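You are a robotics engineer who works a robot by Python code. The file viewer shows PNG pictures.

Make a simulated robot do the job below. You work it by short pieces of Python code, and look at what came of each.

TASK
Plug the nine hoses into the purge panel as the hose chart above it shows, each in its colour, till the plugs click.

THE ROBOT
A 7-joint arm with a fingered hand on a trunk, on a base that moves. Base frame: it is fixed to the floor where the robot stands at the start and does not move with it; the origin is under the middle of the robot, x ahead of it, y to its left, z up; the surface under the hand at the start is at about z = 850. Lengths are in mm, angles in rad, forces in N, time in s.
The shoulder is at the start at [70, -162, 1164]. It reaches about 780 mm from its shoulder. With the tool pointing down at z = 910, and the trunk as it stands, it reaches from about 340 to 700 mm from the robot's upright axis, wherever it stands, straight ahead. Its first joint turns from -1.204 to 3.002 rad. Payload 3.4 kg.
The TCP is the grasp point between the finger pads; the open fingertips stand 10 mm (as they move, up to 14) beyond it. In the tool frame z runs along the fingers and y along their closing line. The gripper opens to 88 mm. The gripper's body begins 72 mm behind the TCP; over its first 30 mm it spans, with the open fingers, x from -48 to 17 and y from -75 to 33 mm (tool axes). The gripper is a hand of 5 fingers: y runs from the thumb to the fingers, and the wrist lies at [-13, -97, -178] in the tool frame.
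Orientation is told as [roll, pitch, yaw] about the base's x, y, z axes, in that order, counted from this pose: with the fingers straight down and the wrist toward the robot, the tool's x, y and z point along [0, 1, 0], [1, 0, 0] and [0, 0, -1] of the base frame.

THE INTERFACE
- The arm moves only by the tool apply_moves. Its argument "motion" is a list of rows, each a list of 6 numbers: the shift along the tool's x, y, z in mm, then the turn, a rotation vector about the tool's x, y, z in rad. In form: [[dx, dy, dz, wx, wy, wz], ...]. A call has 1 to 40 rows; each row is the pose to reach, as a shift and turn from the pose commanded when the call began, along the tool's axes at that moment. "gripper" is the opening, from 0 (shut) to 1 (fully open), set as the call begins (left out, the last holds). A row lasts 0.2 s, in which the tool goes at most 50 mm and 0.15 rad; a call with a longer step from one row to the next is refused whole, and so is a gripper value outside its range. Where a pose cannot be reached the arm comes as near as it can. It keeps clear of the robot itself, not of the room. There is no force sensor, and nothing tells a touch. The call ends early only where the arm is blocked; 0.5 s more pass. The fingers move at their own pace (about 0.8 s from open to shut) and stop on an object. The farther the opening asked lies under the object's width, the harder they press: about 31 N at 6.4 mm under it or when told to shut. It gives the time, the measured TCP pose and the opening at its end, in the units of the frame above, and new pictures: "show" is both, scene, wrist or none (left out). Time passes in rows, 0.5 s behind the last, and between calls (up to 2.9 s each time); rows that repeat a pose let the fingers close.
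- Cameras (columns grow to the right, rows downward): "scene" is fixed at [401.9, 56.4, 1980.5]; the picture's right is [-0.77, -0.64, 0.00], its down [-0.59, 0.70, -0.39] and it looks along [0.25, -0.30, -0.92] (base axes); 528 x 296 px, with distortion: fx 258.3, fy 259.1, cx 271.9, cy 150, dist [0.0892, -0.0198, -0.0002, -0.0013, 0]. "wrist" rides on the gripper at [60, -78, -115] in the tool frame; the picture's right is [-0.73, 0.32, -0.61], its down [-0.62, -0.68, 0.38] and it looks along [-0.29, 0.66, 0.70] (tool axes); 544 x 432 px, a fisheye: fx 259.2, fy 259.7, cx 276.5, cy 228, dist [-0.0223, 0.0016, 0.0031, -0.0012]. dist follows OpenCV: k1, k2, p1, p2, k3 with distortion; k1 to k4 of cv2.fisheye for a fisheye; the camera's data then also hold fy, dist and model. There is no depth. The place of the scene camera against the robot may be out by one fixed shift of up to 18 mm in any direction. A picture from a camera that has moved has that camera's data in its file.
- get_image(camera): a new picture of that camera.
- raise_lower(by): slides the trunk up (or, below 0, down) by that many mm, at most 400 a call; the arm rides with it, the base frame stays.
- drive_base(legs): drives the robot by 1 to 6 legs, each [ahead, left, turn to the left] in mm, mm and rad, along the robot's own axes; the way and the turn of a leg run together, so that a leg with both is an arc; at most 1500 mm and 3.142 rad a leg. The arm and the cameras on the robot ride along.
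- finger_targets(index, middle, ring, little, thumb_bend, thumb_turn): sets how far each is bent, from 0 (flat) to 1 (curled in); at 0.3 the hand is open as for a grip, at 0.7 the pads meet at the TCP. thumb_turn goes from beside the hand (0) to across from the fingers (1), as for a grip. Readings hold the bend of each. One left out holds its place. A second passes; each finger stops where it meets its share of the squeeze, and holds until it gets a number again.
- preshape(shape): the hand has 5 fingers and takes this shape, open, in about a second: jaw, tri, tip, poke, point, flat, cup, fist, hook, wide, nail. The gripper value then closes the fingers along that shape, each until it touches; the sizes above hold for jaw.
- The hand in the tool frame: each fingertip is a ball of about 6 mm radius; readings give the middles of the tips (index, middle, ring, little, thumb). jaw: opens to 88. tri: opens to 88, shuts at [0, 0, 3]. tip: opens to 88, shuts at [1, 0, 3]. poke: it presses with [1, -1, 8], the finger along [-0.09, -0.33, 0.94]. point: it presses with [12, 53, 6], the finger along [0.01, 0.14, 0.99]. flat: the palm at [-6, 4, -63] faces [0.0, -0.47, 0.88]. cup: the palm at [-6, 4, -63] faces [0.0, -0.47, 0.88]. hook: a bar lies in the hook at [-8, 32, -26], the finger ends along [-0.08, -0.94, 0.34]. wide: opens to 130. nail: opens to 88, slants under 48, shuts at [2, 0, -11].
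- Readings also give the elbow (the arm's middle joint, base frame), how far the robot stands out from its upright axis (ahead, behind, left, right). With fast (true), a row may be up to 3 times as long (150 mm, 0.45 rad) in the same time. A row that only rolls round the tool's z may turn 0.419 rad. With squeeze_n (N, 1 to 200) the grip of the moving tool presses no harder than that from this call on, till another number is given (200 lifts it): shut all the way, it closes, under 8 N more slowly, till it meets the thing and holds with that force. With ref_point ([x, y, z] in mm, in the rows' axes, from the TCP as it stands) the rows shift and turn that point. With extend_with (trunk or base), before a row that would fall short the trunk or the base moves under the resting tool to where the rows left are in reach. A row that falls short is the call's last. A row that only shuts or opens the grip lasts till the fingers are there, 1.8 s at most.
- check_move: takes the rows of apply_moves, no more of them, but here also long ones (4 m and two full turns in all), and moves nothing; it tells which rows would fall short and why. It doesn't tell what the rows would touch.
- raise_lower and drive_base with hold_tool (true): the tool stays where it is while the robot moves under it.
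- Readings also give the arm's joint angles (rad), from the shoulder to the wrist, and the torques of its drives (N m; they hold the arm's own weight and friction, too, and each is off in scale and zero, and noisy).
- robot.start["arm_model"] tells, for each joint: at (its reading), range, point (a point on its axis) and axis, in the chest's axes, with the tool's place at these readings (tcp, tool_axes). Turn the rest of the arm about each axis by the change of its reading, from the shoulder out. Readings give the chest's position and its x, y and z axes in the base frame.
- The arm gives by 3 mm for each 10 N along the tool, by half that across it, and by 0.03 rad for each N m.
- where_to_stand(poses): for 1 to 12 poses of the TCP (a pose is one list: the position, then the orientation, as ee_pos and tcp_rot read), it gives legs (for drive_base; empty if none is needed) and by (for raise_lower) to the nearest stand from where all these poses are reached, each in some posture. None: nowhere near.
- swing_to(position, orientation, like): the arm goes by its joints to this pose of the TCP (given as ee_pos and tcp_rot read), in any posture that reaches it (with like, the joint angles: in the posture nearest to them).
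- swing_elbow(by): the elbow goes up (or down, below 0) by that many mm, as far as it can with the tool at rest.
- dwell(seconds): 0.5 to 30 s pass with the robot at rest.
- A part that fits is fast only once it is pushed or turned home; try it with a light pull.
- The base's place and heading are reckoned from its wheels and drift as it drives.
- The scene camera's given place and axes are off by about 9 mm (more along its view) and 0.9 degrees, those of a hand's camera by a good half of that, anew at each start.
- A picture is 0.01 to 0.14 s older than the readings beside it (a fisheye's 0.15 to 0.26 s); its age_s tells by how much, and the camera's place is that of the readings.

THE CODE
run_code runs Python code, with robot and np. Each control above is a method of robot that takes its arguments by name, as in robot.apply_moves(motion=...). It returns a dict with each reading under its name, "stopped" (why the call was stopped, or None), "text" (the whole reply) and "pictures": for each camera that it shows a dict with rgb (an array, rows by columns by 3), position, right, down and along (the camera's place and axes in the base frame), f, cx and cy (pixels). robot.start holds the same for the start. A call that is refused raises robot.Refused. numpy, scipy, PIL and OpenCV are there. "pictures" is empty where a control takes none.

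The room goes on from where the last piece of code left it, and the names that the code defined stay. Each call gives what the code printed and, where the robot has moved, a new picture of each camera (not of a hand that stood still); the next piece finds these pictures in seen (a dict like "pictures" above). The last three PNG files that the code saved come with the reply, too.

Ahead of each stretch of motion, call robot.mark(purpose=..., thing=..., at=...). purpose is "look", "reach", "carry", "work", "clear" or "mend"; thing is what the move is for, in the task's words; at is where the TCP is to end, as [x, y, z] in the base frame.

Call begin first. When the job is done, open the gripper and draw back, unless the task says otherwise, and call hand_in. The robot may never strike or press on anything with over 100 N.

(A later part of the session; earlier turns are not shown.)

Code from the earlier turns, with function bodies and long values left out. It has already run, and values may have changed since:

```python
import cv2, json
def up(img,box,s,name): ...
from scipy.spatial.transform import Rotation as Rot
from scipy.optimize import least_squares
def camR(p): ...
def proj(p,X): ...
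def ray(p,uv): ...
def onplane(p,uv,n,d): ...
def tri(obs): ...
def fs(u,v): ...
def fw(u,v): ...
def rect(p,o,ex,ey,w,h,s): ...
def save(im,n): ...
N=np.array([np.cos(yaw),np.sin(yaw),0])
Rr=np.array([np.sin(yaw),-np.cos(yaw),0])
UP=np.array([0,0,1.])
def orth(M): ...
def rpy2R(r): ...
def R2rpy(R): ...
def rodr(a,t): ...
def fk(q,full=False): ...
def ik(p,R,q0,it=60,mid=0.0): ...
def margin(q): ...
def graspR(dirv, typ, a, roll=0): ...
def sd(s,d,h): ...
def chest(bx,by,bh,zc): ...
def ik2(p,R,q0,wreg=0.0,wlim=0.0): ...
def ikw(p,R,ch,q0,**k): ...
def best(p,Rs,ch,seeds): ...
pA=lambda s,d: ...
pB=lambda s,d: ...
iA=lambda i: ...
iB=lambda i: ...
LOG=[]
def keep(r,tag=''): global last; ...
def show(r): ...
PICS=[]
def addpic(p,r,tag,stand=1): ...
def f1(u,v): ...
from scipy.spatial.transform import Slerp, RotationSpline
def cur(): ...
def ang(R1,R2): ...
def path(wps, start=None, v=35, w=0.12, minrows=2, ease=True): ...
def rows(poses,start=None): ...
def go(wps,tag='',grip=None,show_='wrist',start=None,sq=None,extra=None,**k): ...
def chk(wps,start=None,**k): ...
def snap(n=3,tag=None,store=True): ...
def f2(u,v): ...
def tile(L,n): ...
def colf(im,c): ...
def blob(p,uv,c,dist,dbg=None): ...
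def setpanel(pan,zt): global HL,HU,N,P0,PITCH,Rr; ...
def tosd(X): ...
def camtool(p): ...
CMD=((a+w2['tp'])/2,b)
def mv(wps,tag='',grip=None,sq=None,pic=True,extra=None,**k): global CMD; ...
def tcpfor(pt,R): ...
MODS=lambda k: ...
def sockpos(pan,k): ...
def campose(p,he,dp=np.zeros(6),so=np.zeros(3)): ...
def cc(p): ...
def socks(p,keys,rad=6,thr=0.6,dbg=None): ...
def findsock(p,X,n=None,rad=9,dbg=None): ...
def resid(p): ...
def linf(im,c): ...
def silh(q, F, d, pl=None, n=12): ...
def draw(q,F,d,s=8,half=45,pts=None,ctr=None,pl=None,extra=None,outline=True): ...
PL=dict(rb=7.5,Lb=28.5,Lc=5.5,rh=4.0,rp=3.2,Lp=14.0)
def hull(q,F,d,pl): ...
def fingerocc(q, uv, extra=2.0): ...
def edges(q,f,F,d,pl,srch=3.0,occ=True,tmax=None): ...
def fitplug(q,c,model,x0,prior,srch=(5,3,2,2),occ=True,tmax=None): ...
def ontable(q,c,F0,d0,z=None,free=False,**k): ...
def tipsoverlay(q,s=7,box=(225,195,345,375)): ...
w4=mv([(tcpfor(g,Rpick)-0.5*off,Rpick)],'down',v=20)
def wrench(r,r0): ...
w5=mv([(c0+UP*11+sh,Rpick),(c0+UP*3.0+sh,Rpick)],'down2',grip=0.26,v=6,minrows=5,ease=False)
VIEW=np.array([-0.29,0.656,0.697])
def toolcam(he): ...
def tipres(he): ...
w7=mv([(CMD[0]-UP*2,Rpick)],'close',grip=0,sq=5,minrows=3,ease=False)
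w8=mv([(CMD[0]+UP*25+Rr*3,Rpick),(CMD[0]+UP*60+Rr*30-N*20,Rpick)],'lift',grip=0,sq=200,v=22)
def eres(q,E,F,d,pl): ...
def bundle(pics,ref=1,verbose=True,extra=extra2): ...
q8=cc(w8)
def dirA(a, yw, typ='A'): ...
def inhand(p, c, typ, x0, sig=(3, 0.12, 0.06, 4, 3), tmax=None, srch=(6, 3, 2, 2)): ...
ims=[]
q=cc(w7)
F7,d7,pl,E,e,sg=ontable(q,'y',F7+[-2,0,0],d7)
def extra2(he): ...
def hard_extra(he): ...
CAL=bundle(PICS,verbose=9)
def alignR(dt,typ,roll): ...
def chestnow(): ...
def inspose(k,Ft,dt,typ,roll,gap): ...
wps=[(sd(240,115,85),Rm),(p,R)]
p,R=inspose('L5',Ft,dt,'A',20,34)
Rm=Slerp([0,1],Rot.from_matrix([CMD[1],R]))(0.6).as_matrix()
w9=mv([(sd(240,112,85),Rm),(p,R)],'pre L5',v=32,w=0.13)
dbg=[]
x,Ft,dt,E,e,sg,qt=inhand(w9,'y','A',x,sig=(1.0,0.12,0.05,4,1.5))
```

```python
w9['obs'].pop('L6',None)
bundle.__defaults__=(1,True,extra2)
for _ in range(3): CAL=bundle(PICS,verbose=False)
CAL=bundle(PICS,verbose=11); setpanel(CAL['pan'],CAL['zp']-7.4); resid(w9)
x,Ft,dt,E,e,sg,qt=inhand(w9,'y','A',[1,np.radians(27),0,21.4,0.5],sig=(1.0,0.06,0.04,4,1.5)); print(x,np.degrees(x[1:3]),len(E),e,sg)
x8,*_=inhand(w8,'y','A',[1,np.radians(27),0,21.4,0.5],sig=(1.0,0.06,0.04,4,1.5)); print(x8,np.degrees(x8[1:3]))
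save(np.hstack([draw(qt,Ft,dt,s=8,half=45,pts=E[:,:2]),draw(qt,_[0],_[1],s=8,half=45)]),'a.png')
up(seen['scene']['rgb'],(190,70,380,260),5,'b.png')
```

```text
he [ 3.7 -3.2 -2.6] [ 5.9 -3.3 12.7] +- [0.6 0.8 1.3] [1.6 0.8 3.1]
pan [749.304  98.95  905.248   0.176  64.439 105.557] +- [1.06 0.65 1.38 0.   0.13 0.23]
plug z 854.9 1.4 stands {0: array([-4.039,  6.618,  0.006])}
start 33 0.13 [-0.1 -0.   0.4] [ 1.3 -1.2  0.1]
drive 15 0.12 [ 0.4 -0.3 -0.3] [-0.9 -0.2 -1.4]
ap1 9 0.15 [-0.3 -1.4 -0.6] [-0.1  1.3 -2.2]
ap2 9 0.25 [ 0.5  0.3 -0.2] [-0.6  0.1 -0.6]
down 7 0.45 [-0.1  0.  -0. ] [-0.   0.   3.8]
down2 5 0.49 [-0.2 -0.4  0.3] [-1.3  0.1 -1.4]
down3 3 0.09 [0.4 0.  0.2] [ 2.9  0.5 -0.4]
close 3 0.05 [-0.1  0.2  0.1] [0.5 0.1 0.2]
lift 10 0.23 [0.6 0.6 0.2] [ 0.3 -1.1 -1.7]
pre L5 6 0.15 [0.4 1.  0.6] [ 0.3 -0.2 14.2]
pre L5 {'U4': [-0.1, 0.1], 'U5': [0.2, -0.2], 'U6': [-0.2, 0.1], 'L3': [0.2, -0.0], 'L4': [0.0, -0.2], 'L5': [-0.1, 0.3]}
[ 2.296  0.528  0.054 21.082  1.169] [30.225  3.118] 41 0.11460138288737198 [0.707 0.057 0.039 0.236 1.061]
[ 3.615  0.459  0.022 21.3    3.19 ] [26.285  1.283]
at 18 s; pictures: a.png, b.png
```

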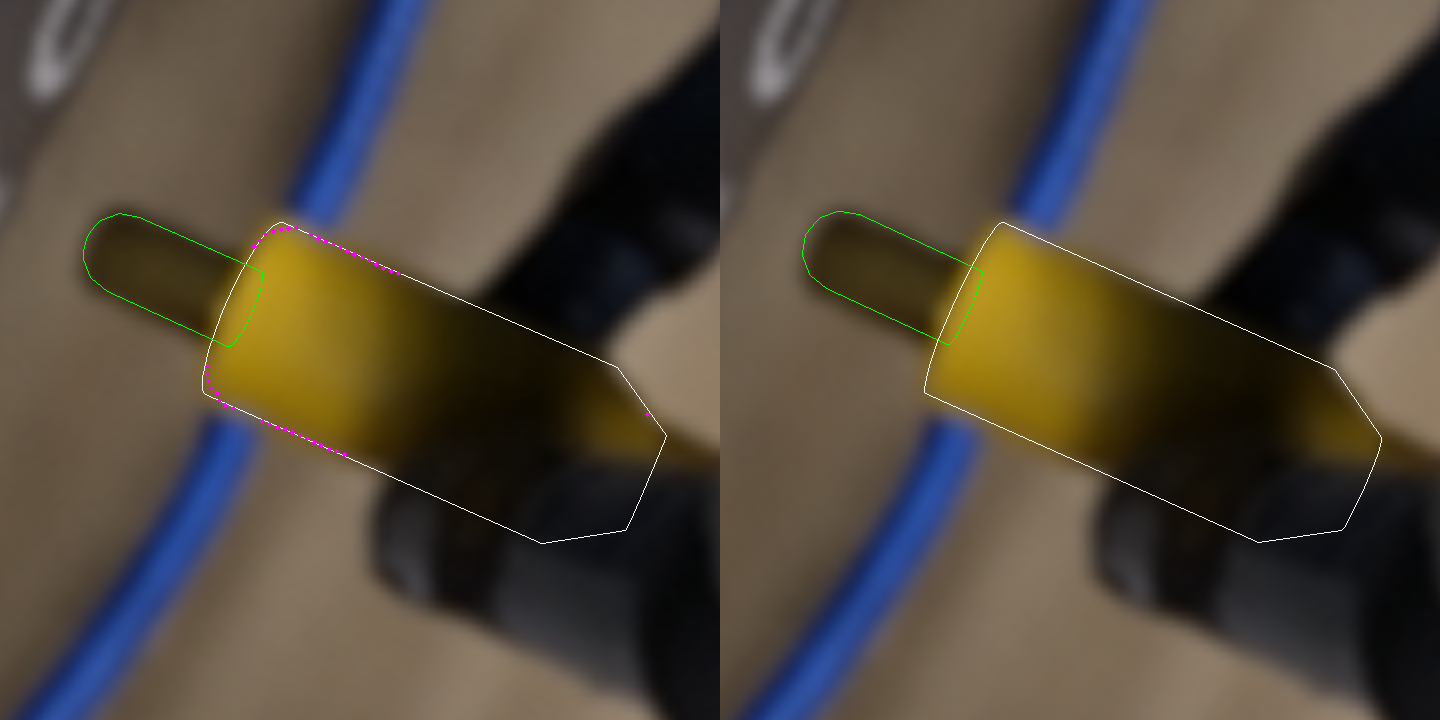

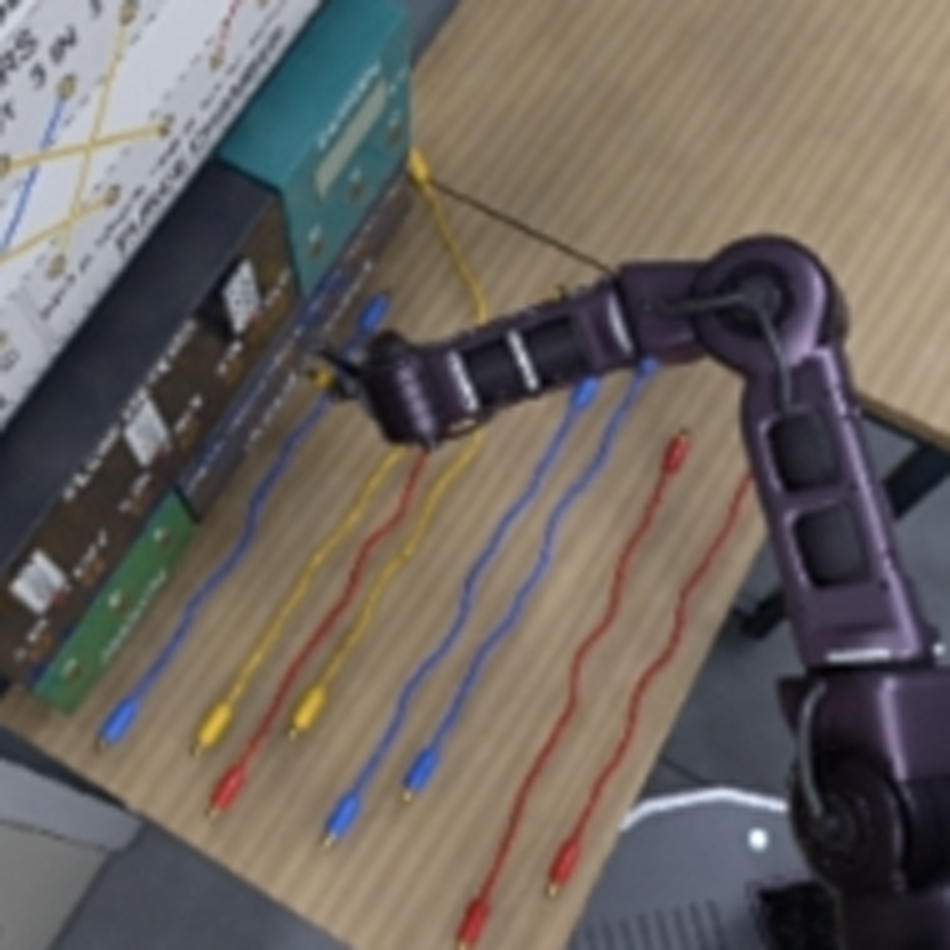

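```python
def bundle(pics,ref=1,verbose=True,extra=extra2,zsig=0.8,it=6,rs=0.002):
    pics=[p for p in pics if p.get('obs')]
    names=sorted({k for p in pics for k in p['obs'] if k[0] in 'byr'}); stands=sorted({p['stand'] for p in pics}-{ref})
    pts0=[]
    for k in names:
        p=[p for p in pics if k in p['obs']][-1]; pts0.append(onplane(p,p['obs'][k],UP,855)[0][:2])
    x0=np.r_[CAL['he'],CAL['pan'][:6],CAL['zp'],np.ravel([CAL['so'].get(s,np.zeros(3)) for s in stands]),np.ravel([p.get('dp',np.zeros(6)) for p in pics]),np.ravel(pts0)]
    a=13; b=a+3*len(stands); c=b+6*len(pics)
    def un(x): return x[:6],x[6:12],x[12],dict(zip(stands,x[a:b].reshape(-1,3))),x[b:c].reshape(-1,6),dict(zip(names,x[c:].reshape(-1,2)))
    def picres(j,x):
        p=pics[j]; he,pan,zp,so,dp,pts=un(x); d=dp[j]; q=campose(p,he,d,so.get(p['stand'],np.zeros(3)))
        ks=list(p['obs']); X=np.array([sockpos(pan,k) if k[0] in 'UL' else np.r_[pts[k],zp] for k in ks])
        e=proj(q,X)-np.array([p['obs'][k] for k in ks]); sg=np.array([0.2 if k[0] in 'UL' else 0.4 for k in ks])
        return e,np.r_[d/[.7,.7,.7,rs,rs,rs],(e/sg[:,None]).ravel()]
    def glob(x):
        he,pan,zp,so,dp,pts=un(x); al=he[:3]@VIEW
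        return np.concatenate([(he[:3]-al*VIEW)/4.0,[al/9],he[3:]/0.007,[(zp-857.4)/zsig],extra(he)]+[s/[10,10,0.015] for s in so.values()])
    def fd(f,x,idx):
        r=f(x); J=np.zeros((len(r),len(x)))
        for i in idx:
            y=x.copy(); y[i]+=1e-5; J[:,i]=(f(y)-r)/1e-5
        return r,J
    x=x0.copy()
    for _ in range(it):
        r,J=fd(glob,x,range(b)); R_=[r];J_=[J]
        for j,p in enumerate(pics):
            idx=list(range(b))+list(range(b+6*j,b+6*j+6))+[c+2*names.index(k)+t for k in p['obs'] if k[0] in 'byr' for t in (0,1)]
            r,J=fd(lambda y:picres(j,y)[1],x,idx); w=np.ones(len(r)); w[6:]=(1+(r[6:]/2.5)**2)**-0.25
            R_.append(r*w); J_.append(J*w[:,None])
        r=np.concatenate(R_); J=np.vstack(J_); cov=np.linalg.inv(J.T@J); x=x-cov@J.T@r
    sg=np.sqrt(np.diag(cov)); he,pan,zp,so,dp,pts=un(x)
    if verbose:
        print('chi2',round(r@r,1),'dof',len(r)-len(x),'he',he[:3].round(1),(he[3:]*1000).round(1),'+-',sg[:3].round(1),(sg[3:6]*1000).round(1)); print('pan',pan.round(3),'+-',sg[6:12].round(2)); print('plug z',zp.round(1),sg[12].round(1),'stands',so)
        if verbose>1:
            for j in range(max(0,len(pics)-verbose),len(pics)): print(pics[j]['tag'],len(pics[j]['obs']),round(float(np.sqrt((picres(j,x)[0]**2).mean())),2),dp[j][:3].round(1),(dp[j][3:]*1000).round(1))
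    for p,d in zip(pics,dp): p['dp']=d
    return dict(he=he,pan=pan,zp=zp,so=so,pts=pts,dp=dp)
for p in (w4,w5,w8):
    for k in [k for k in p['obs'] if k[0] in 'byr']: p['obs'].pop(k)
CAL=bundle(PICS,verbose=11,zsig=5)
CAL=bundle(PICS,verbose=11,zsig=0.8); setpanel(CAL['pan'],CAL['zp']-7.4)
```

```text
chi2 95.6 dof 155 he [ 3.6 -3.9 -3.3] [ 5.4 -3.2 13.2] +- [0.7 0.8 1.5] [1.5 0.8 2.9]
pan [749.1    98.567 905.567   0.173  64.539 105.722] +- [1.04 0.63 1.63 0.   0.13 0.22]
plug z 854.4 1.7 stands {0: array([-5.076,  5.813,  0.004])}
start 33 0.1 [-0.   0.   0.3] [ 1.6 -1.3  0.2]
drive 15 0.11 [-0.  -0.2 -0.1] [-0.6  0.3 -2.6]
ap1 9 0.09 [-0.4 -1.2 -0.4] [ 0.1  1.5 -2.4]
ap2 9 0.1 [ 0.4  0.5 -0.3] [-0.4  0.1 -1.6]
down 3 0.09 [-0.2  0.3 -0.1] [-0.1  0.1  1.1]
down2 3 0.09 [-0.2 -0.4  0.1] [-1.4 -0.5 -0.8]
down3 3 0.11 [0.4 0.1 0. ] [ 2.8  0.6 -0.8]
close 3 0.05 [-0.1  0.2 -0. ] [ 0.5  0.2 -0.1]
lift 7 0.11 [0.4 0.7 0.1] [ 0.4 -1.  -3. ]
pre L5 6 0.22 [-0.3 -0.   0.5] [-0.1  0.3 10.2]
chi2 98.0 dof 155 he [ 4.2 -4.6 -5.2] [ 5.8 -3.3 12.4] +- [0.5 0.6 0.9] [1.5 0.8 2.8]
pan [748.301  98.145 907.669   0.174  64.502 105.67 ] +- [0.91 0.57 0.92 0.   0.12 0.22]
plug z 856.9 0.7 stands {0: array([-4.525,  4.704,  0.004])}
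start 33 0.1 [-0.   0.   0.4] [ 1.6 -1.4  0.2]
drive 15 0.11 [ 0.3 -0.4 -0.2] [-0.7 -0.1 -2.7]
ap1 9 0.09 [-0.5 -1.1 -0.4] [ 0.2  1.5 -2.4]
ap2 9 0.09 [ 0.4  0.6 -0.2] [-0.4  0.4 -1.6]
down 3 0.09 [-0.2  0.5 -0. ] [-0.   0.1  1.2]
down2 3 0.09 [-0.2 -0.3  0.2] [-1.4 -0.5 -0.8]
down3 3 0.11 [0.4 0.  0.1] [ 2.9  0.6 -0.8]
close 3 0.05 [-0.1  0.2  0. ] [ 0.6  0.2 -0.1]
lift 7 0.11 [0.5 0.7 0.2] [ 0.4 -0.9 -3. ]
pre L5 6 0.22 [-0.5 -0.2  0.4] [-0.1  0.5 10.4]
at 18 s; pictures: none, as the robot has not moved
```

```python
def pnp(p,ps=3.0,rs=0.008,verbose=True):
    ks=[k for k in p['obs'] if k[0] in 'UL']; so=CAL['so'].get(p['stand'],np.zeros(3))
    if not ks: return cc(p)
    X=np.array([sockpos(CAL['pan'],k) for k in ks]); U=np.array([p['obs'][k] for k in ks])
    f=lambda d:np.r_[d/[ps,ps,ps,rs,rs,rs],((proj(campose(p,CAL['he'],d,so),X)-U)/0.2).ravel()]
    r=least_squares(f,np.zeros(6),x_scale=[1,1,1,.003,.003,.003],loss='soft_l1',f_scale=3); p['dp']=r.x
    if verbose: print('pnp',len(ks),'rms',round(float(np.sqrt(np.mean(r.fun[6:]**2))*0.2),2),r.x[:3].round(1),(r.x[3:]*1000).round(1),'sg',np.sqrt(np.diag(np.linalg.inv(r.jac.T@r.jac)))[:3].round(2))
    return cc(p)
def state(q,k,Ft,dt):
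    F=q['tp']+q['tR']@Ft; d=q['tR']@dt; S_=sockpos(CAL['pan'],k); T=F+d*PL['Lp']
    f=lambda v:np.array([v@Rr,-v@N,v[2]])
    print(k,'tip (right,out,up)',f(T-S_).round(1),'face',f(F-S_).round(1),'dir deg right,up',np.degrees([d@Rr,d[2]]).round(1)); return F,d,S_
def corr(q,k,Ft,dt,gap,rot=1.0):
    # commanded pose that puts the plug's face 'gap' before socket k, axis square to the panel
    d=q['tR']@dt; ax=np.cross(d,N)*rot; dR=Rot.from_rotvec(ax).as_matrix(); R=dR@q['tR']
    p=sockpos(CAL['pan'],k)-N*gap-(R@dt)*0-R@Ft
    if rot!=1.0: p=sockpos(CAL['pan'],k)-N*(gap-PL['Lp'])-R@(Ft+dt*PL['Lp'])
    return CMD[0]+(p-q['tp']),dR@CMD[1]
x8,F8,d8,*_=inhand(w8,'y','A',[1,np.radians(27),0,21.4,0.5],sig=(1.0,0.06,0.04,4,1.5)); print(x8,np.degrees(x8[1:3]))
x,Ft,dt,E,e,sg,qt=inhand(w9,'y','A',x8,sig=(0.4,0.02,0.02,2,0.7)); print(x,np.degrees(x[1:3]),len(E),e,sg)
q=pnp(w9); state(q,'L5',Ft,dt)
robot.mark(purpose='work',thing='yellow plug into TRAIL IN',at=[float(v) for v in corr(q,'L5',Ft,dt,0)[0]])
w10=mv([corr(q,'L5',Ft,dt,18)],'near L5',v=8,minrows=3,ease=False)
w10['dp']=w9['dp']; socks(w10,['U5','U6','L3','L4','L5'],rad=5)
x,Ft,dt,E,e,sg,qt=inhand(w10,'y','A',x,sig=(0.4,0.02,0.02,2,0.7),srch=(3,2,2)); print(x,np.degrees(x[1:3]),len(E),e,sg)
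q=pnp(w10); F,d,S_=state(q,'L5',Ft,dt)
save(draw(q,F,d,s=9,half=50,ctr=proj(q,F+d*8)[0],extra=[S_]),'a.png')
```

```text
[ 2.325  0.455  0.022 20.626  0.629] [26.065  1.238]
[ 2.253  0.465  0.016 20.65   0.613] [26.628  0.937] 39 0.07642631514883647 [0.287 0.02  0.015 0.161 0.49 ]
pnp 6 rms 0.14 [-0.4 -0.3  0.3] [ 0.9 -0.4 13.1] sg [0.1  0.08 0.08]
L5 tip (right,out,up) [-3.2 21.4  1.6] face [-2.9 35.4  1.5] dir deg right,up [-1.3  0.4]
near L5 rows 3 stopped None err [-3.3  0.5 -0.5] [-2.1  1.5 -0.6] [ 0.005  0.    -0.002] gap 13.1 q [0.497, 1.73, -0.929, 1.618, -2.002, 1.091, -0.461] t 19.2
U5 0.69 [-0.8 13.4]; U6 0.87 [-1.3  4.5]; L3 0 None; L4 0 None; L5 0 None; 
[ 2.178  0.468  0.013 20.609  0.415] [26.79   0.767] 43 0.0793037522821578 [0.291 0.018 0.014 0.153 0.49 ]
pnp 2 rms 0.01 [ 2.  -2.5  1. ] [ 4.2  1.5 -2.8] sg [0.93 0.76 0.65]
L5 tip (right,out,up) [ 3.   1.8 -0.7] face [ 2.8 15.8 -0.7] dir deg right,up [0.6 0.1]
at 20 s; pictures: scene, wrist, a.png
```

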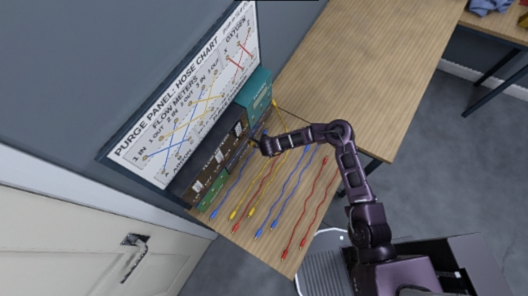

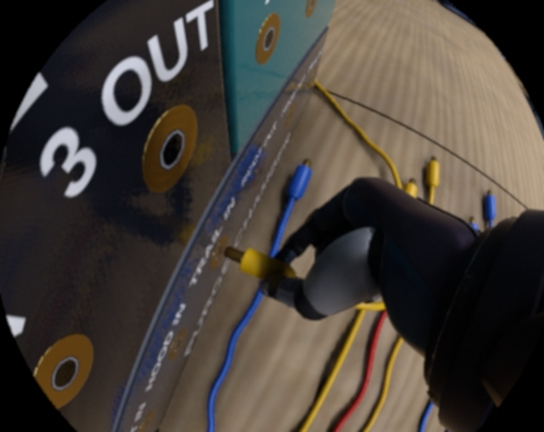

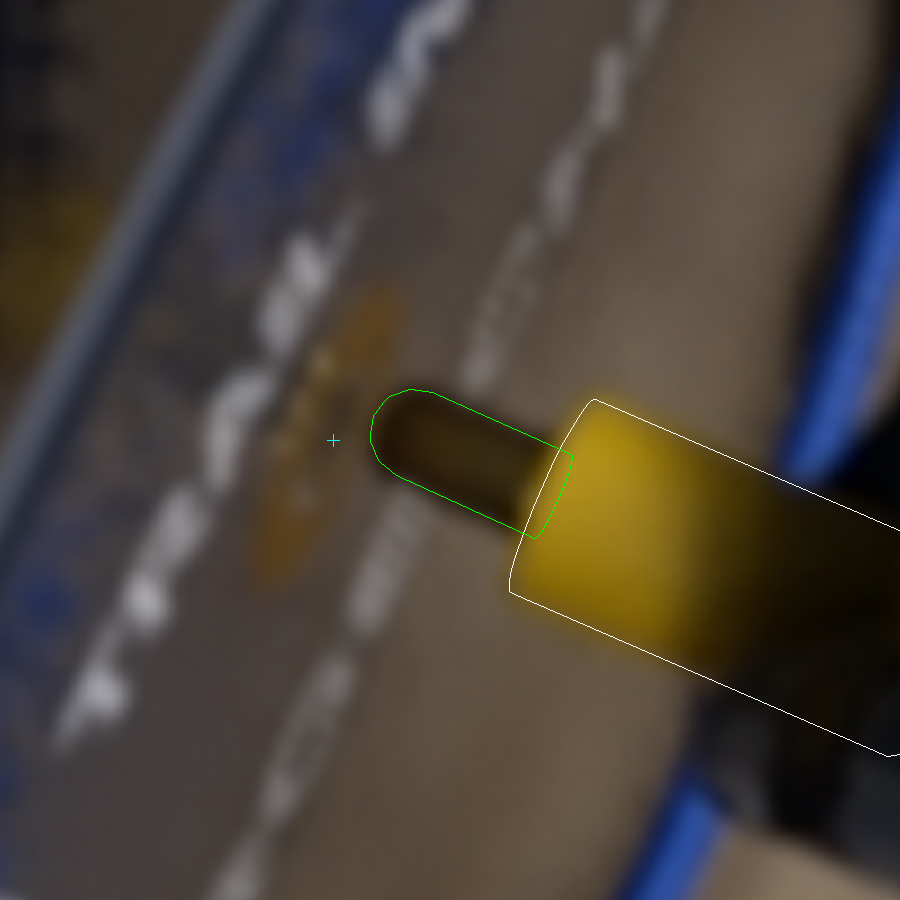

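```python
dbg=[]; socks(w10,['U4','U5','U6','U7'],rad=5,dbg=dbg)
q=pnp(w10); F,d,S_=state(q,'L5',Ft,dt); resid(w10)
print(LOG[-2][1]['joint angles'],LOG[-1][1]['joint angles']); print(LOG[-2][1]['joint torques'],LOG[-1][1]['joint torques'])
q9=cc(w9); print('true move',(q['tp']-q9['tp']).round(1),Rot.from_matrix(q['tR']@q9['tR'].T).as_rotvec().round(4),'cmd',(w10['cmd'][0]-w9['cmd'][0]).round(1),Rot.from_matrix(w10['cmd'][1]@w9['cmd'][1].T).as_rotvec().round(4))
im=cv2.resize(w10['rgb'],None,fx=2.5,fy=2.5,interpolation=cv2.INTER_CUBIC)
for k in ['U4','U5','U6','U7','L3','L4','L5','L6','L7']:
    u=(proj(q,sockpos(CAL['pan'],k))[0]+.5)*2.5-.5; cv2.drawMarker(im,(int(round(u[0])),int(round(u[1]))),(0,255,255),cv2.MARKER_CROSS,10,1)
save(im[:,:900],'a.png')
```

```text
U4 0.8 [ 1.6 -1.1]; U5 0.78 [ 0.1 -0. ]; U6 0.86 [-0. -0.]; U7 0 None; 
pnp 3 rms 0.16 [ 1.8 -1.9  1.3] [ 8.8  2.1 -3.1] sg [0.79 0.18 0.3 ]
L5 tip (right,out,up) [ 2.3  1.9 -0.3] face [ 2.1 15.9 -0.3] dir deg right,up [0.6 0.1]
near L5 {'U5': [0.3, 0.2], 'U6': [-0.2, -0.1], 'U4': [-0.1, -0.0]}
[0.492, 1.787, -0.97, 1.714, -2.012, 1.056, -0.403] [0.497, 1.73, -0.929, 1.618, -2.002, 1.091, -0.461]
[4.55, 11.72, 5.03, -1.1, -0.42, 0.36, -0.1] [4.96, 12.0, 5.12, -0.91, -0.55, 0.37, -0.04]
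true move [20.1 -0.8 -1.9] [ 0.008  0.004 -0.038] cmd [17.6  0.7 -1.3] [-0.001  0.006 -0.023]
at 20 s; pictures: a.png
```

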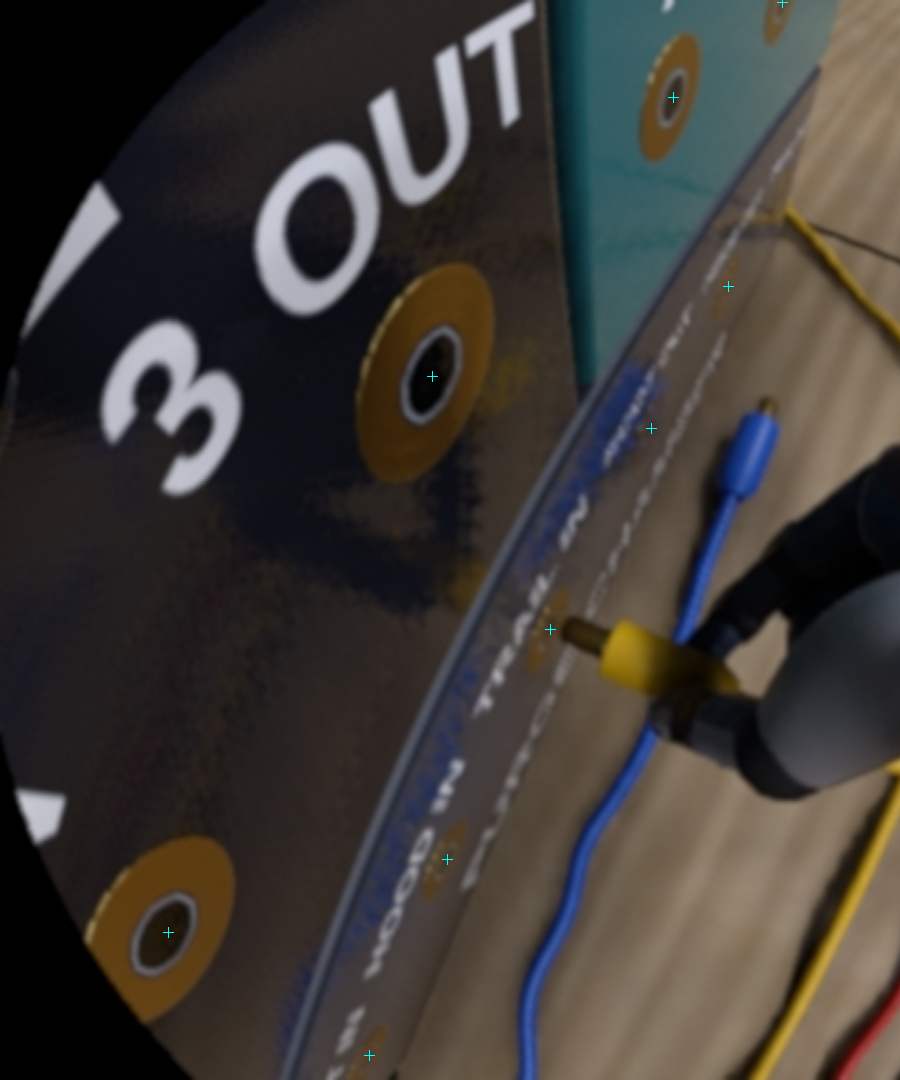

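```python
tgt=corr(q,'L5',Ft,dt,15.5,rot=0.0)
w11=mv([tgt,(tgt[0]+N*7.5,tgt[1])],'enter L5',v=3,minrows=4,ease=False)
w11['dp']=w10['dp']; socks(w11,['U4','U5','U6'],rad=6); q=pnp(w11)
x1,Ft1,dt1,E,e,sg,qt=inhand(w11,'y','A',x,sig=(0.6,0.05,0.03,2,0.7),srch=(4,2,2)); print(x1,np.degrees(x1[1:3]),len(E),e)
F,d,S_=state(q,'L5',Ft1,dt1); print(last['joint torques'],wrench(last,LOG[-2][1]))
save(draw(q,F,d,s=9,half=50,ctr=proj(q,F+d*8)[0],extra=[S_]),'a.png')
```

```text
enter L5 rows 4 stopped None err [-2.9 -0.1  0.2] [-3.4  0.3 -0. ] [ 0.005  0.    -0.002] gap 13.0 q [0.504, 1.702, -0.906, 1.581, -2.005, 1.112, -0.49] t 21.4
U4 0.86 [-6.8 -4.3]; U5 0.64 [-4.9 -4.4]; U6 0.84 [-2.3 -2.3]; 
pnp 3 rms 0.09 [ 0.4 -2.1  0.5] [7.2 1.1 0.6] sg [0.78 0.17 0.26]
[ 1.82   0.467 -0.002 19.979  0.11 ] [26.734 -0.094] 42 0.126066233285826
L5 tip (right,out,up) [ 0.1 -2.9  0.3] face [ 0.2 11.1  0.2] dir deg right,up [-0.4  0.4]
[5.19, 12.19, 5.48, -1.16, -0.8, -0.1, 0.0] (array([-2.187,  0.03 ,  0.696]), array([-1.677, -0.634, -1.433]), array([-0.243, -0.13 ,  0.105]))
at 21 s; pictures: scene, wrist, a.png
```

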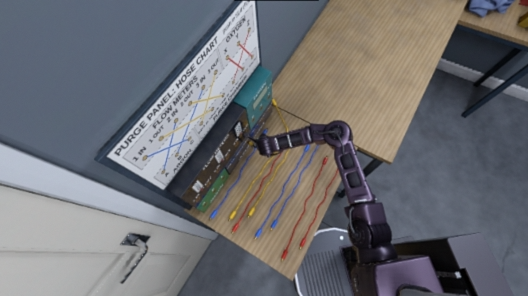

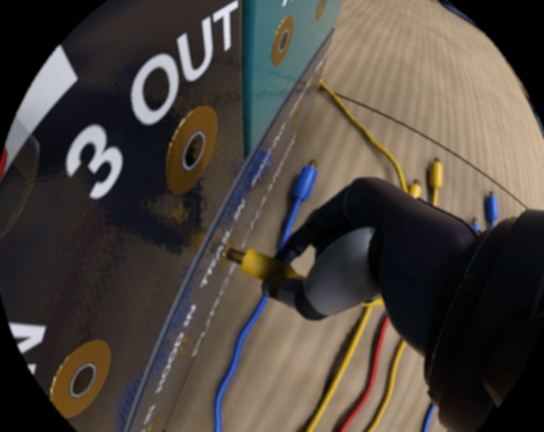

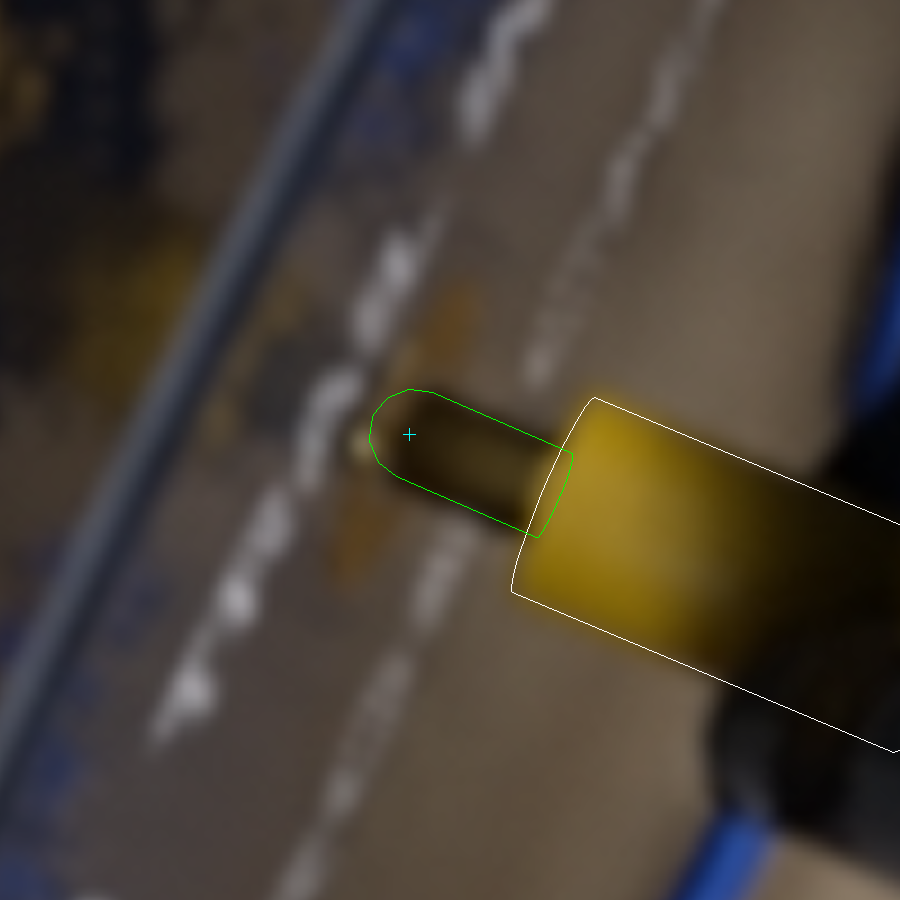

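```python
w12=mv([(CMD[0]+N*14,CMD[1])],'push L5',v=4,minrows=4,ease=False)
w12['dp']=w11['dp']; socks(w12,['U4','U5','U6'],rad=7); q=pnp(w12)
x2,Ft2,dt2,E,e,sg,qt=inhand(w12,'y','A',x1,sig=(0.6,0.05,0.03,4,0.7),srch=(6,3,2,2)); print(x2,np.degrees(x2[1:3]),len(E),e)
F,d,S_=state(q,'L5',Ft2,dt2); print(last['joint torques'],wrench(last,LOG[-3][1]))
save(draw(q,F,d,s=9,half=50,ctr=proj(q,F+d*0)[0],extra=[S_]),'a.png')
```

```text
push L5 rows 4 stopped None err [-8.8 -1.8  1.3] [-9.1 -1.9  1.1] [ 0.005  0.006 -0.007] gap 12.9 q [0.515, 1.653, -0.873, 1.506, -2.004, 1.141, -0.553] t 22.6
U4 0.63 [6.  0.7]; U5 0.55 [3.  4.4]; U6 0.68 [2.2 1.5]; 
pnp 2 rms 0.0 [ 1.3 -1.6  1. ] [ 1.7  0.9 -4.2] sg [0.78 0.28 0.3 ]
[ 1.648  0.506 -0.041 19.574  0.19 ] [28.98  -2.344] 21 0.06723563451717496
L5 tip (right,out,up) [ -0.9 -11.5   1. ] face [-0.2  2.5  1.3] dir deg right,up [-2.9 -1.4]
[7.75, 12.77, 7.36, -3.52, -2.46, -1.51, 0.17] (array([-17.144,  -1.749,   2.246]), array([-14.586,  -1.973,  -9.241]), array([0.095, 0.071, 0.162]))
at 23 s; pictures: scene, wrist, a.png
```

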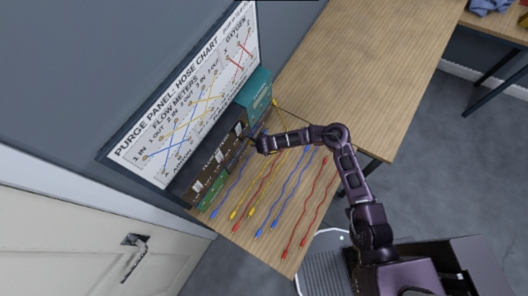

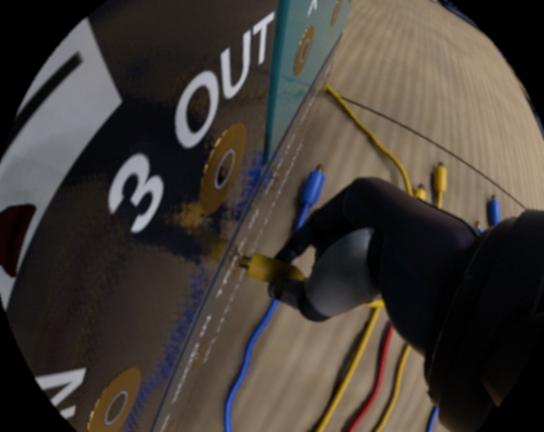

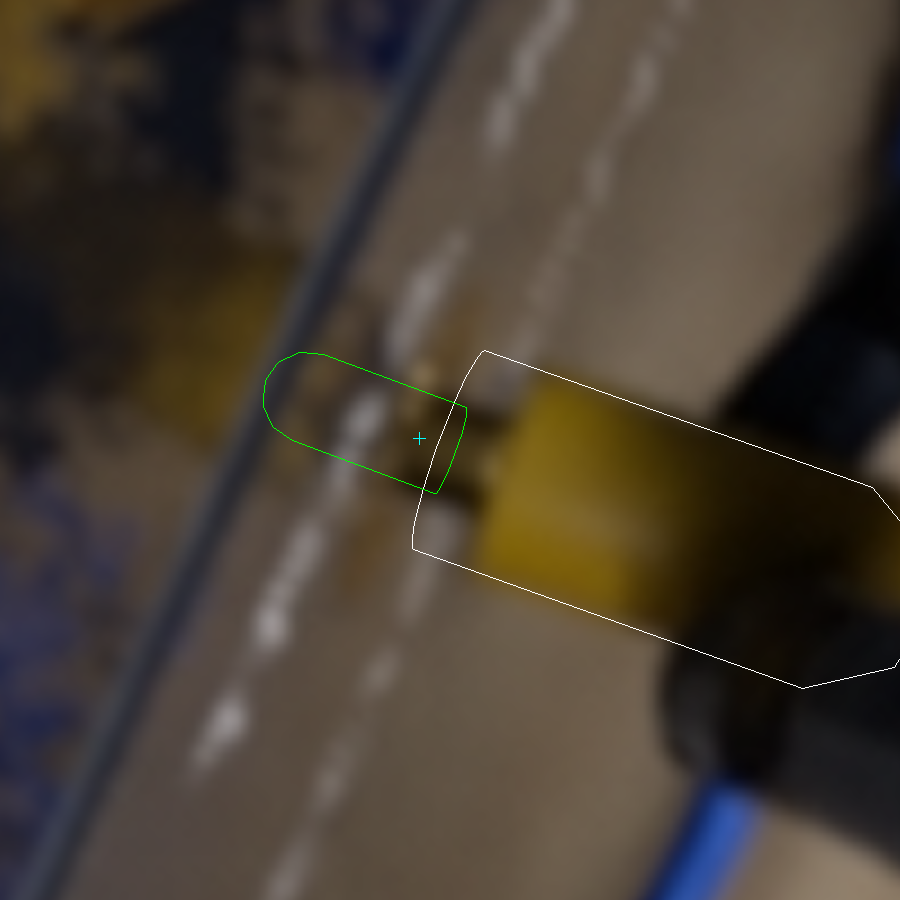

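```python
print(last['fingertips'],last['bend'])
def inhand(p,c,typ,x0,sig=(3,0.12,0.06,4,3),tmax=None,srch=(6,3,2,2),shift=0,gain=1.0):
    q=toolcam(CAL['he']); q['rgb']=np.clip(p['rgb']*gain,0,255).astype(np.uint8); s_=1 if typ=='A' else -1
    q['tips']=np.array([[0.5-s_*shift,12.5,2.8]]*4+[[0.3-s_*shift,-12.5,2.8]]); x0=np.array(x0,float)
    def model(x):
        d=dirA(x[1],x[2],typ); dn=np.array([-s_*np.sin(x[1]),0,np.cos(x[1])])
        return np.array([0.5,x[0],2.8])+dn*x[4]+d*x[3],d,PL
    x,E,e,sg=fitplug(q,c,model,x0,lambda x:(x-x0)/np.array(sig),srch=srch,tmax=tmax)
    F,d,_=model(x); return x,F,d,E,e,sg,q
x2,Ft2,dt2,E,e,sg,qt=inhand(w12,'y','A',x1-[0,0,0,4.5,0],sig=(1,0.06,0.04,2,1.5),srch=(3,2,2),shift=5,gain=1.6); print(x2,np.degrees(x2[1:3]),len(E),e,sg)
socks(w12,['U4','U5','U6'],rad=4,thr=0.5); q=pnp(w12); F,d,S_=state(q,'L5',Ft2,dt2); print('camera s,d,h',tosd(q['position']))
qq=dict(q); qq['rgb']=qt['rgb']; q11=cc(w11); q11['rgb']=np.clip(q11['rgb']*1.6,0,255).astype(np.uint8)
c=np.array([272,270.])
save(np.hstack([draw(q11,F,d,s=6,half=60,ctr=c,outline=False),draw(qq,F,d,s=6,half=60,ctr=c,extra=[S_],pts=E[:,:2])]),'a.png')
```

```text
[[-1.0, 12.7, 1.5], [-7.9, -1.6, -49.3], [-20.8, -3.3, -55.0], [-31.5, -5.2, -59.7], [-3.7, -7.7, -0.4]] [0.65, 1.0, 1.0, 1.0, 0.65, 1.0]
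[ 2.063  0.503 -0.038 15.324  0.845] [28.816 -2.179] 52 0.04074687329710969 [0.483 0.035 0.028 0.159 0.689]
U4 0.53 [ 0.4 -0.8]; U5 0.51 [-2.5  4. ]; U6 0.65 [0. 0.]; 
pnp 3 rms 0.08 [ 1.1 -0.8  1.7] [21.   3.2  2.6] sg [0.78 0.18 0.2 ]
L5 tip (right,out,up) [-1.5 -7.1  1.1] face [-0.8  6.9  1.4] dir deg right,up [-3.1 -1.2]
camera s,d,h [294.833  20.779 220.239]
at 23 s; pictures: a.png
```

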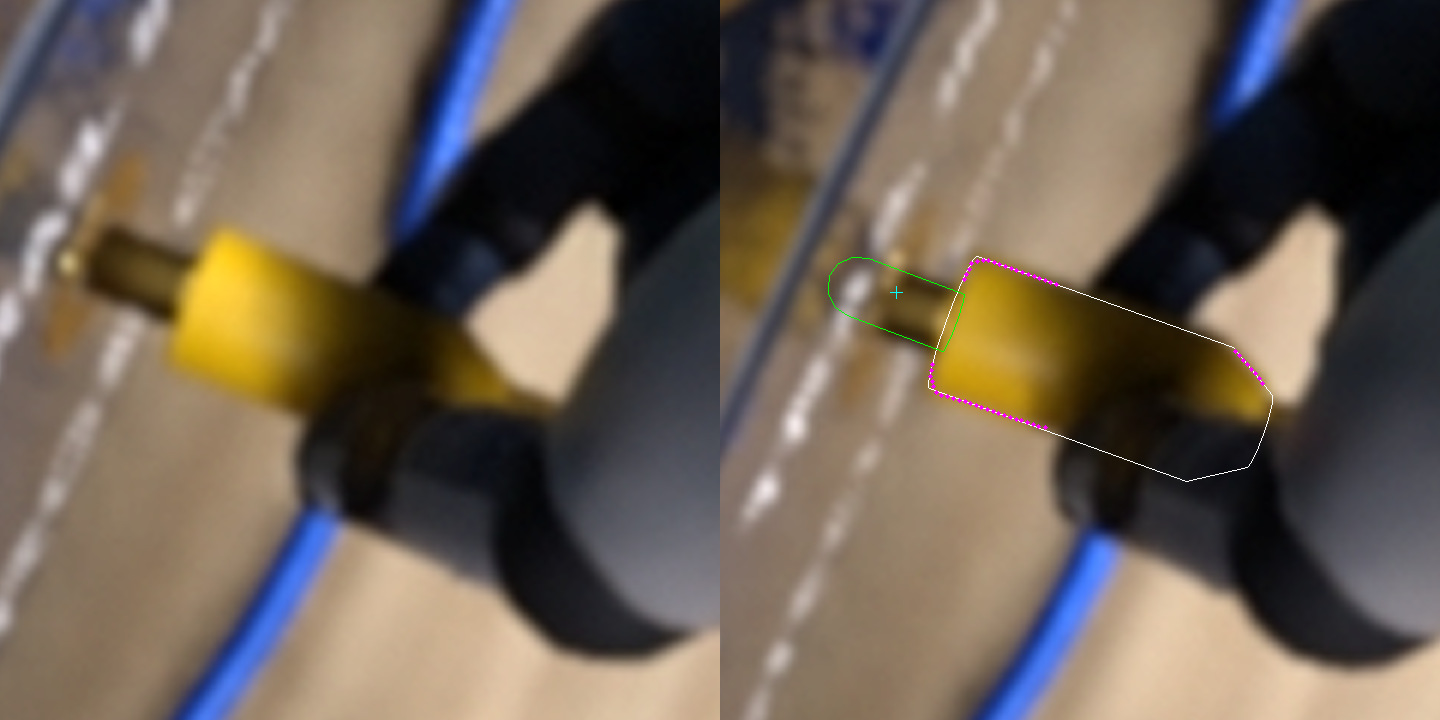

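```python
def about(pt,rv,shift=np.zeros(3),q=None):
    dR=Rot.from_rotvec(rv).as_matrix(); tp=q['tp']
    return CMD[0]+(dR@(tp-pt)+pt-tp)+shift,dR@CMD[1]
rv=np.cross(d,N); print(rv)
t1=about(S_,rv*1.0,Rr*0.3-UP*0.5,q)
w13=mv([t1,(t1[0]+N*5,t1[1])],'push2 L5',v=3,w=0.03,minrows=4,ease=False)
w13['dp']=w12['dp']; socks(w13,['U4','U5','U6'],rad=7,thr=0.5); q=pnp(w13)
x3,Ft3,dt3,E,e,sg,qt=inhand(w13,'y','A',x2,sig=(1,0.06,0.04,4,1.5),srch=(6,3,2,2),shift=5,gain=1.6); print(x3,np.degrees(x3[1:3]),len(E),e)
F,d,S_=state(q,'L5',Ft3,dt3); print(last['joint torques'],wrench(last,w10r:=LOG[-4][1])); print('camera s,d,h',tosd(q['position']))
qq=dict(q); qq['rgb']=qt['rgb']; save(draw(qq,F,d,s=7,half=60,ctr=c,extra=[S_],pts=E[:,:2]),'a.png')
```

```text
[ 0.004 -0.02  -0.054]
push2 L5 rows 4 stopped None err [-8.9 -2.   2.1] [-9.2 -1.6  0.9] [ 0.005  0.008 -0.007] gap 12.6 q [0.522, 1.627, -0.857, 1.494, -2.037, 1.178, -0.497] t 23.9
U4 0 None; U5 0.17 [2.8 2.1]; U6 0.5 [1.6 1.3]; 
[ 2.428  0.498 -0.135 10.396  1.231] [28.523 -7.711] 41 0.12190634116916499
L5 tip (right,out,up) [-3.  -7.   1.2] face [-1.8  6.9  0.7] dir deg right,up [-5.1  2.2]
[7.48, 11.67, 7.11, -2.65, -2.2, -1.74, 0.16] (array([-16.311,  -3.184,   3.653]), array([-12.876,  -0.274, -11.121]), array([ 0.062, -0.082,  0.187]))
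camera s,d,h [294.129  17.311 219.405]
at 24 s; pictures: scene, wrist, a.png
```

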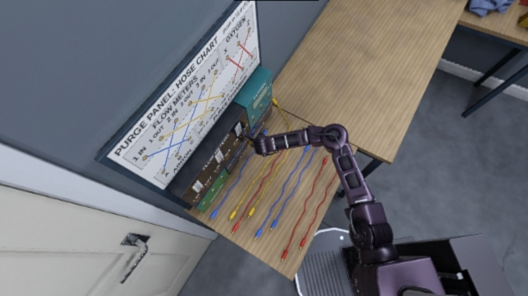

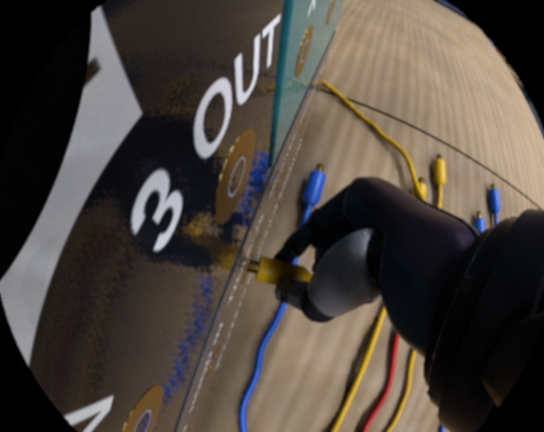

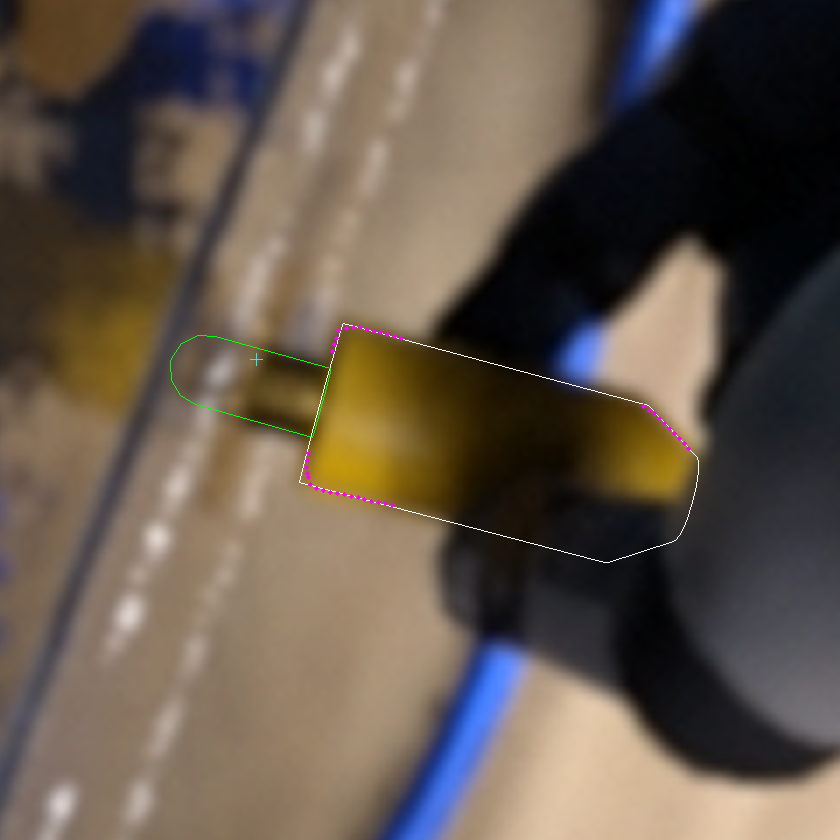

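```python
robot.mark(purpose='work',thing='light pull on the yellow plug in TRAIL IN',at=[float(v) for v in CMD[0]-N*16])
w14=mv([(CMD[0]-N*16,CMD[1])],'pull L5',v=5,minrows=4,ease=False)
w14['dp']=w11['dp']; socks(w14,['U4','U5','U6'],rad=8,thr=0.5); q=pnp(w14)
x4,Ft4,dt4,E,e,sg,qt=inhand(w14,'y','A',x3+[0,0,0.05,4,0],sig=(1,0.06,0.06,4,1.5),srch=(7,3,2,2),shift=0,gain=1.6); print(x4,np.degrees(x4[1:3]),len(E),e)
F,d,S_=state(q,'L5',Ft4,dt4); print(last['joint torques'],wrench(last,w10r)); print('camera s,d,h',tosd(q['position']))
qq=dict(q); qq['rgb']=qt['rgb']; save(draw(qq,F,d,s=7,half=60,ctr=c,extra=[S_],pts=E[:,:2]),'a.png')
```

```text
pull L5 rows 4 stopped None err [2.9 2.1 1.1] [1.4 1.  0.1] [ 0.005 -0.006 -0.005] gap 12.6 q [0.504, 1.672, -0.881, 1.569, -2.046, 1.15, -0.426] t 25.3
U4 0.59 [8.  3.8]; U5 0.48 [2.8 9.6]; U6 0.8 [3.  2.6]; 
pnp 2 rms 0.0 [ 2.  -2.1  1.2] [ 2.3  1.3 -4.9] sg [0.8  0.28 0.31]
[ 2.666  0.472 -0.097 14.679  0.446] [27.041 -5.567] 42 0.1294470213923944
L5 tip (right,out,up) [-0.9 -7.2  1.3] face [-0.3  6.7  0.5] dir deg right,up [-2.1  3.3]
[1.18, 8.83, 2.36, 1.78, 1.09, 1.27, -0.37] (array([10.673, -0.158,  4.529]), array([11.562, -0.053,  0.867]), array([-0.074, -0.133,  0.094]))
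camera s,d,h [290.702  22.748 217.36 ]
at 25 s; pictures: scene, wrist, a.png
```

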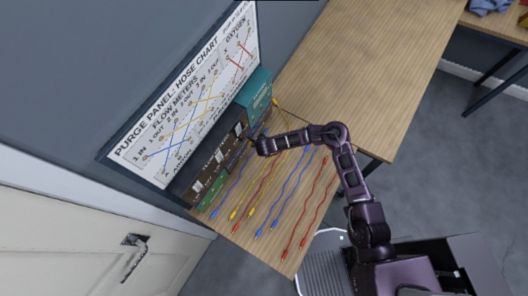

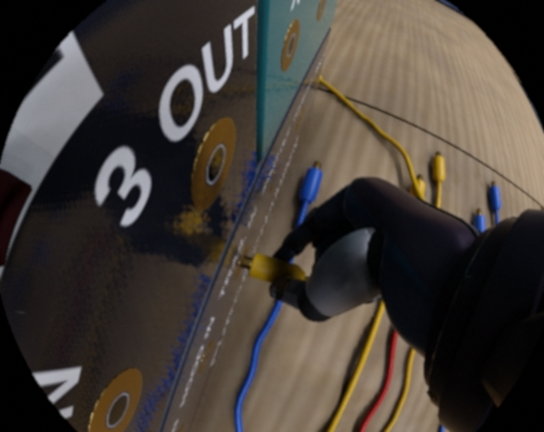

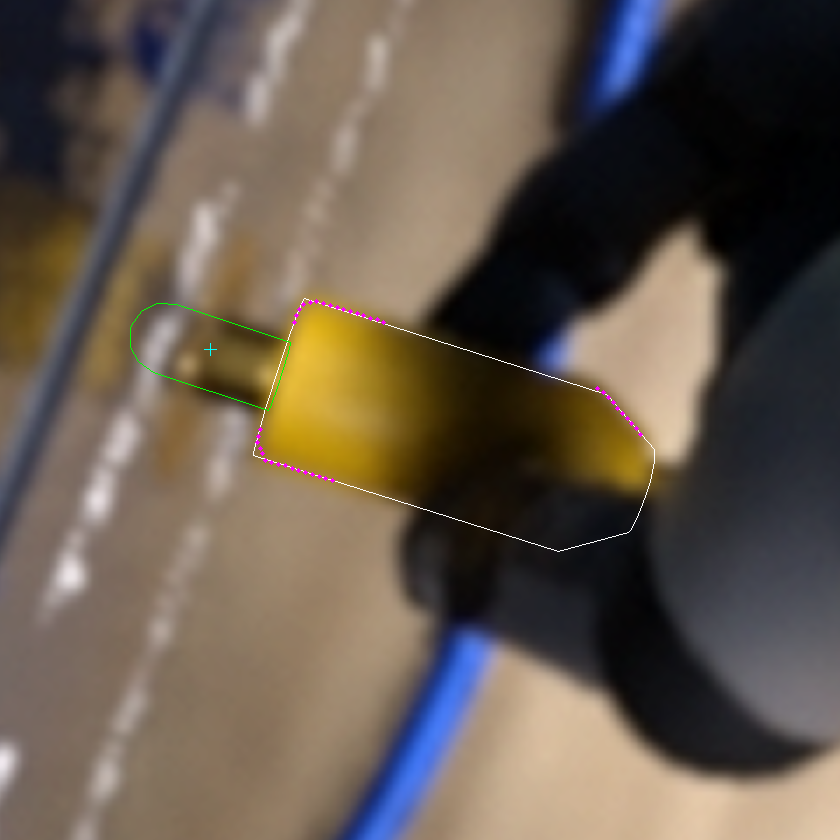

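```python
robot.mark(purpose='clear',thing='yellow plug in TRAIL IN',at=[float(v) for v in CMD[0]])
w15=mv([(CMD[0]+N*1,CMD[1])],'open L5',grip=0.3,minrows=2,ease=False)
w15['dp']=w14['dp']; socks(w15,['U4','U5','U6'],rad=8,thr=0.45); q=pnp(w15)
def insock(q,k,c,gap0=7,gain=1.6,fixlat=True,occ=True):
    S_=sockpos(CAL['pan'],k); qq=dict(q); qq['rgb']=np.clip(q['rgb']*gain,0,255).astype(np.uint8)
    def model(x):
        d=N+Rr*x[1]+UP*x[2]; d=d/np.linalg.norm(d); return S_+Rr*x[3]+UP*x[4]-d*x[0],d,PL
    x0=np.array([gap0,0,0,0,0.])
    x,E,e,sg=fitplug(qq,c,model,x0,lambda x:(x-x0)/[6,.1,.1,.7,.7],srch=(6,3,2,2),occ=occ)
    F,d,_=model(x); print(k,'gap',x[0].round(1),'deg right,up',np.degrees(x[1:3]).round(1),'lat',x[3:].round(1),len(E),round(e,2),None if sg is None else np.degrees(sg[1:3]).round(1))
    return x,draw(qq,F,d,s=7,half=55,extra=[S_],pts=E[:,:2])
x,im=insock(q,'L5','y'); save(im,'a.png'); print(last['joint torques'],wrench(last,w10r))
```

```text
open L5 rows 2 stopped None err [-1.   1.3 -2.1] [-2.6 -0.1 -2.9] [ 0.003  0.003 -0.003] gap 27.8 q [0.501, 1.669, -0.885, 1.566, -2.04, 1.15, -0.433] t 26.8
U4 0.76 [ 1.4 -3.2]; U5 0.37 [-2.3  3.5]; U6 0.79 [-1.2  1.4]; 
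pnp 2 rms 0.01 [ 1.5 -1.7  2.3] [ 2.8  1.  -6. ] sg [0.81 0.26 0.32]
L5 gap 6.6 deg right,up [-2.6  5.6] lat [-0.2  0.3] 72 0.19 [0.4 1.3]
[4.55, 12.05, 4.98, -0.51, -0.48, 0.24, -0.06] (array([1.363, 0.339, 0.356]), array([ 1.364, -0.267,  0.409]), array([-0.236, -0.203,  0.136]))
at 27 s; pictures: scene, wrist, a.png
```

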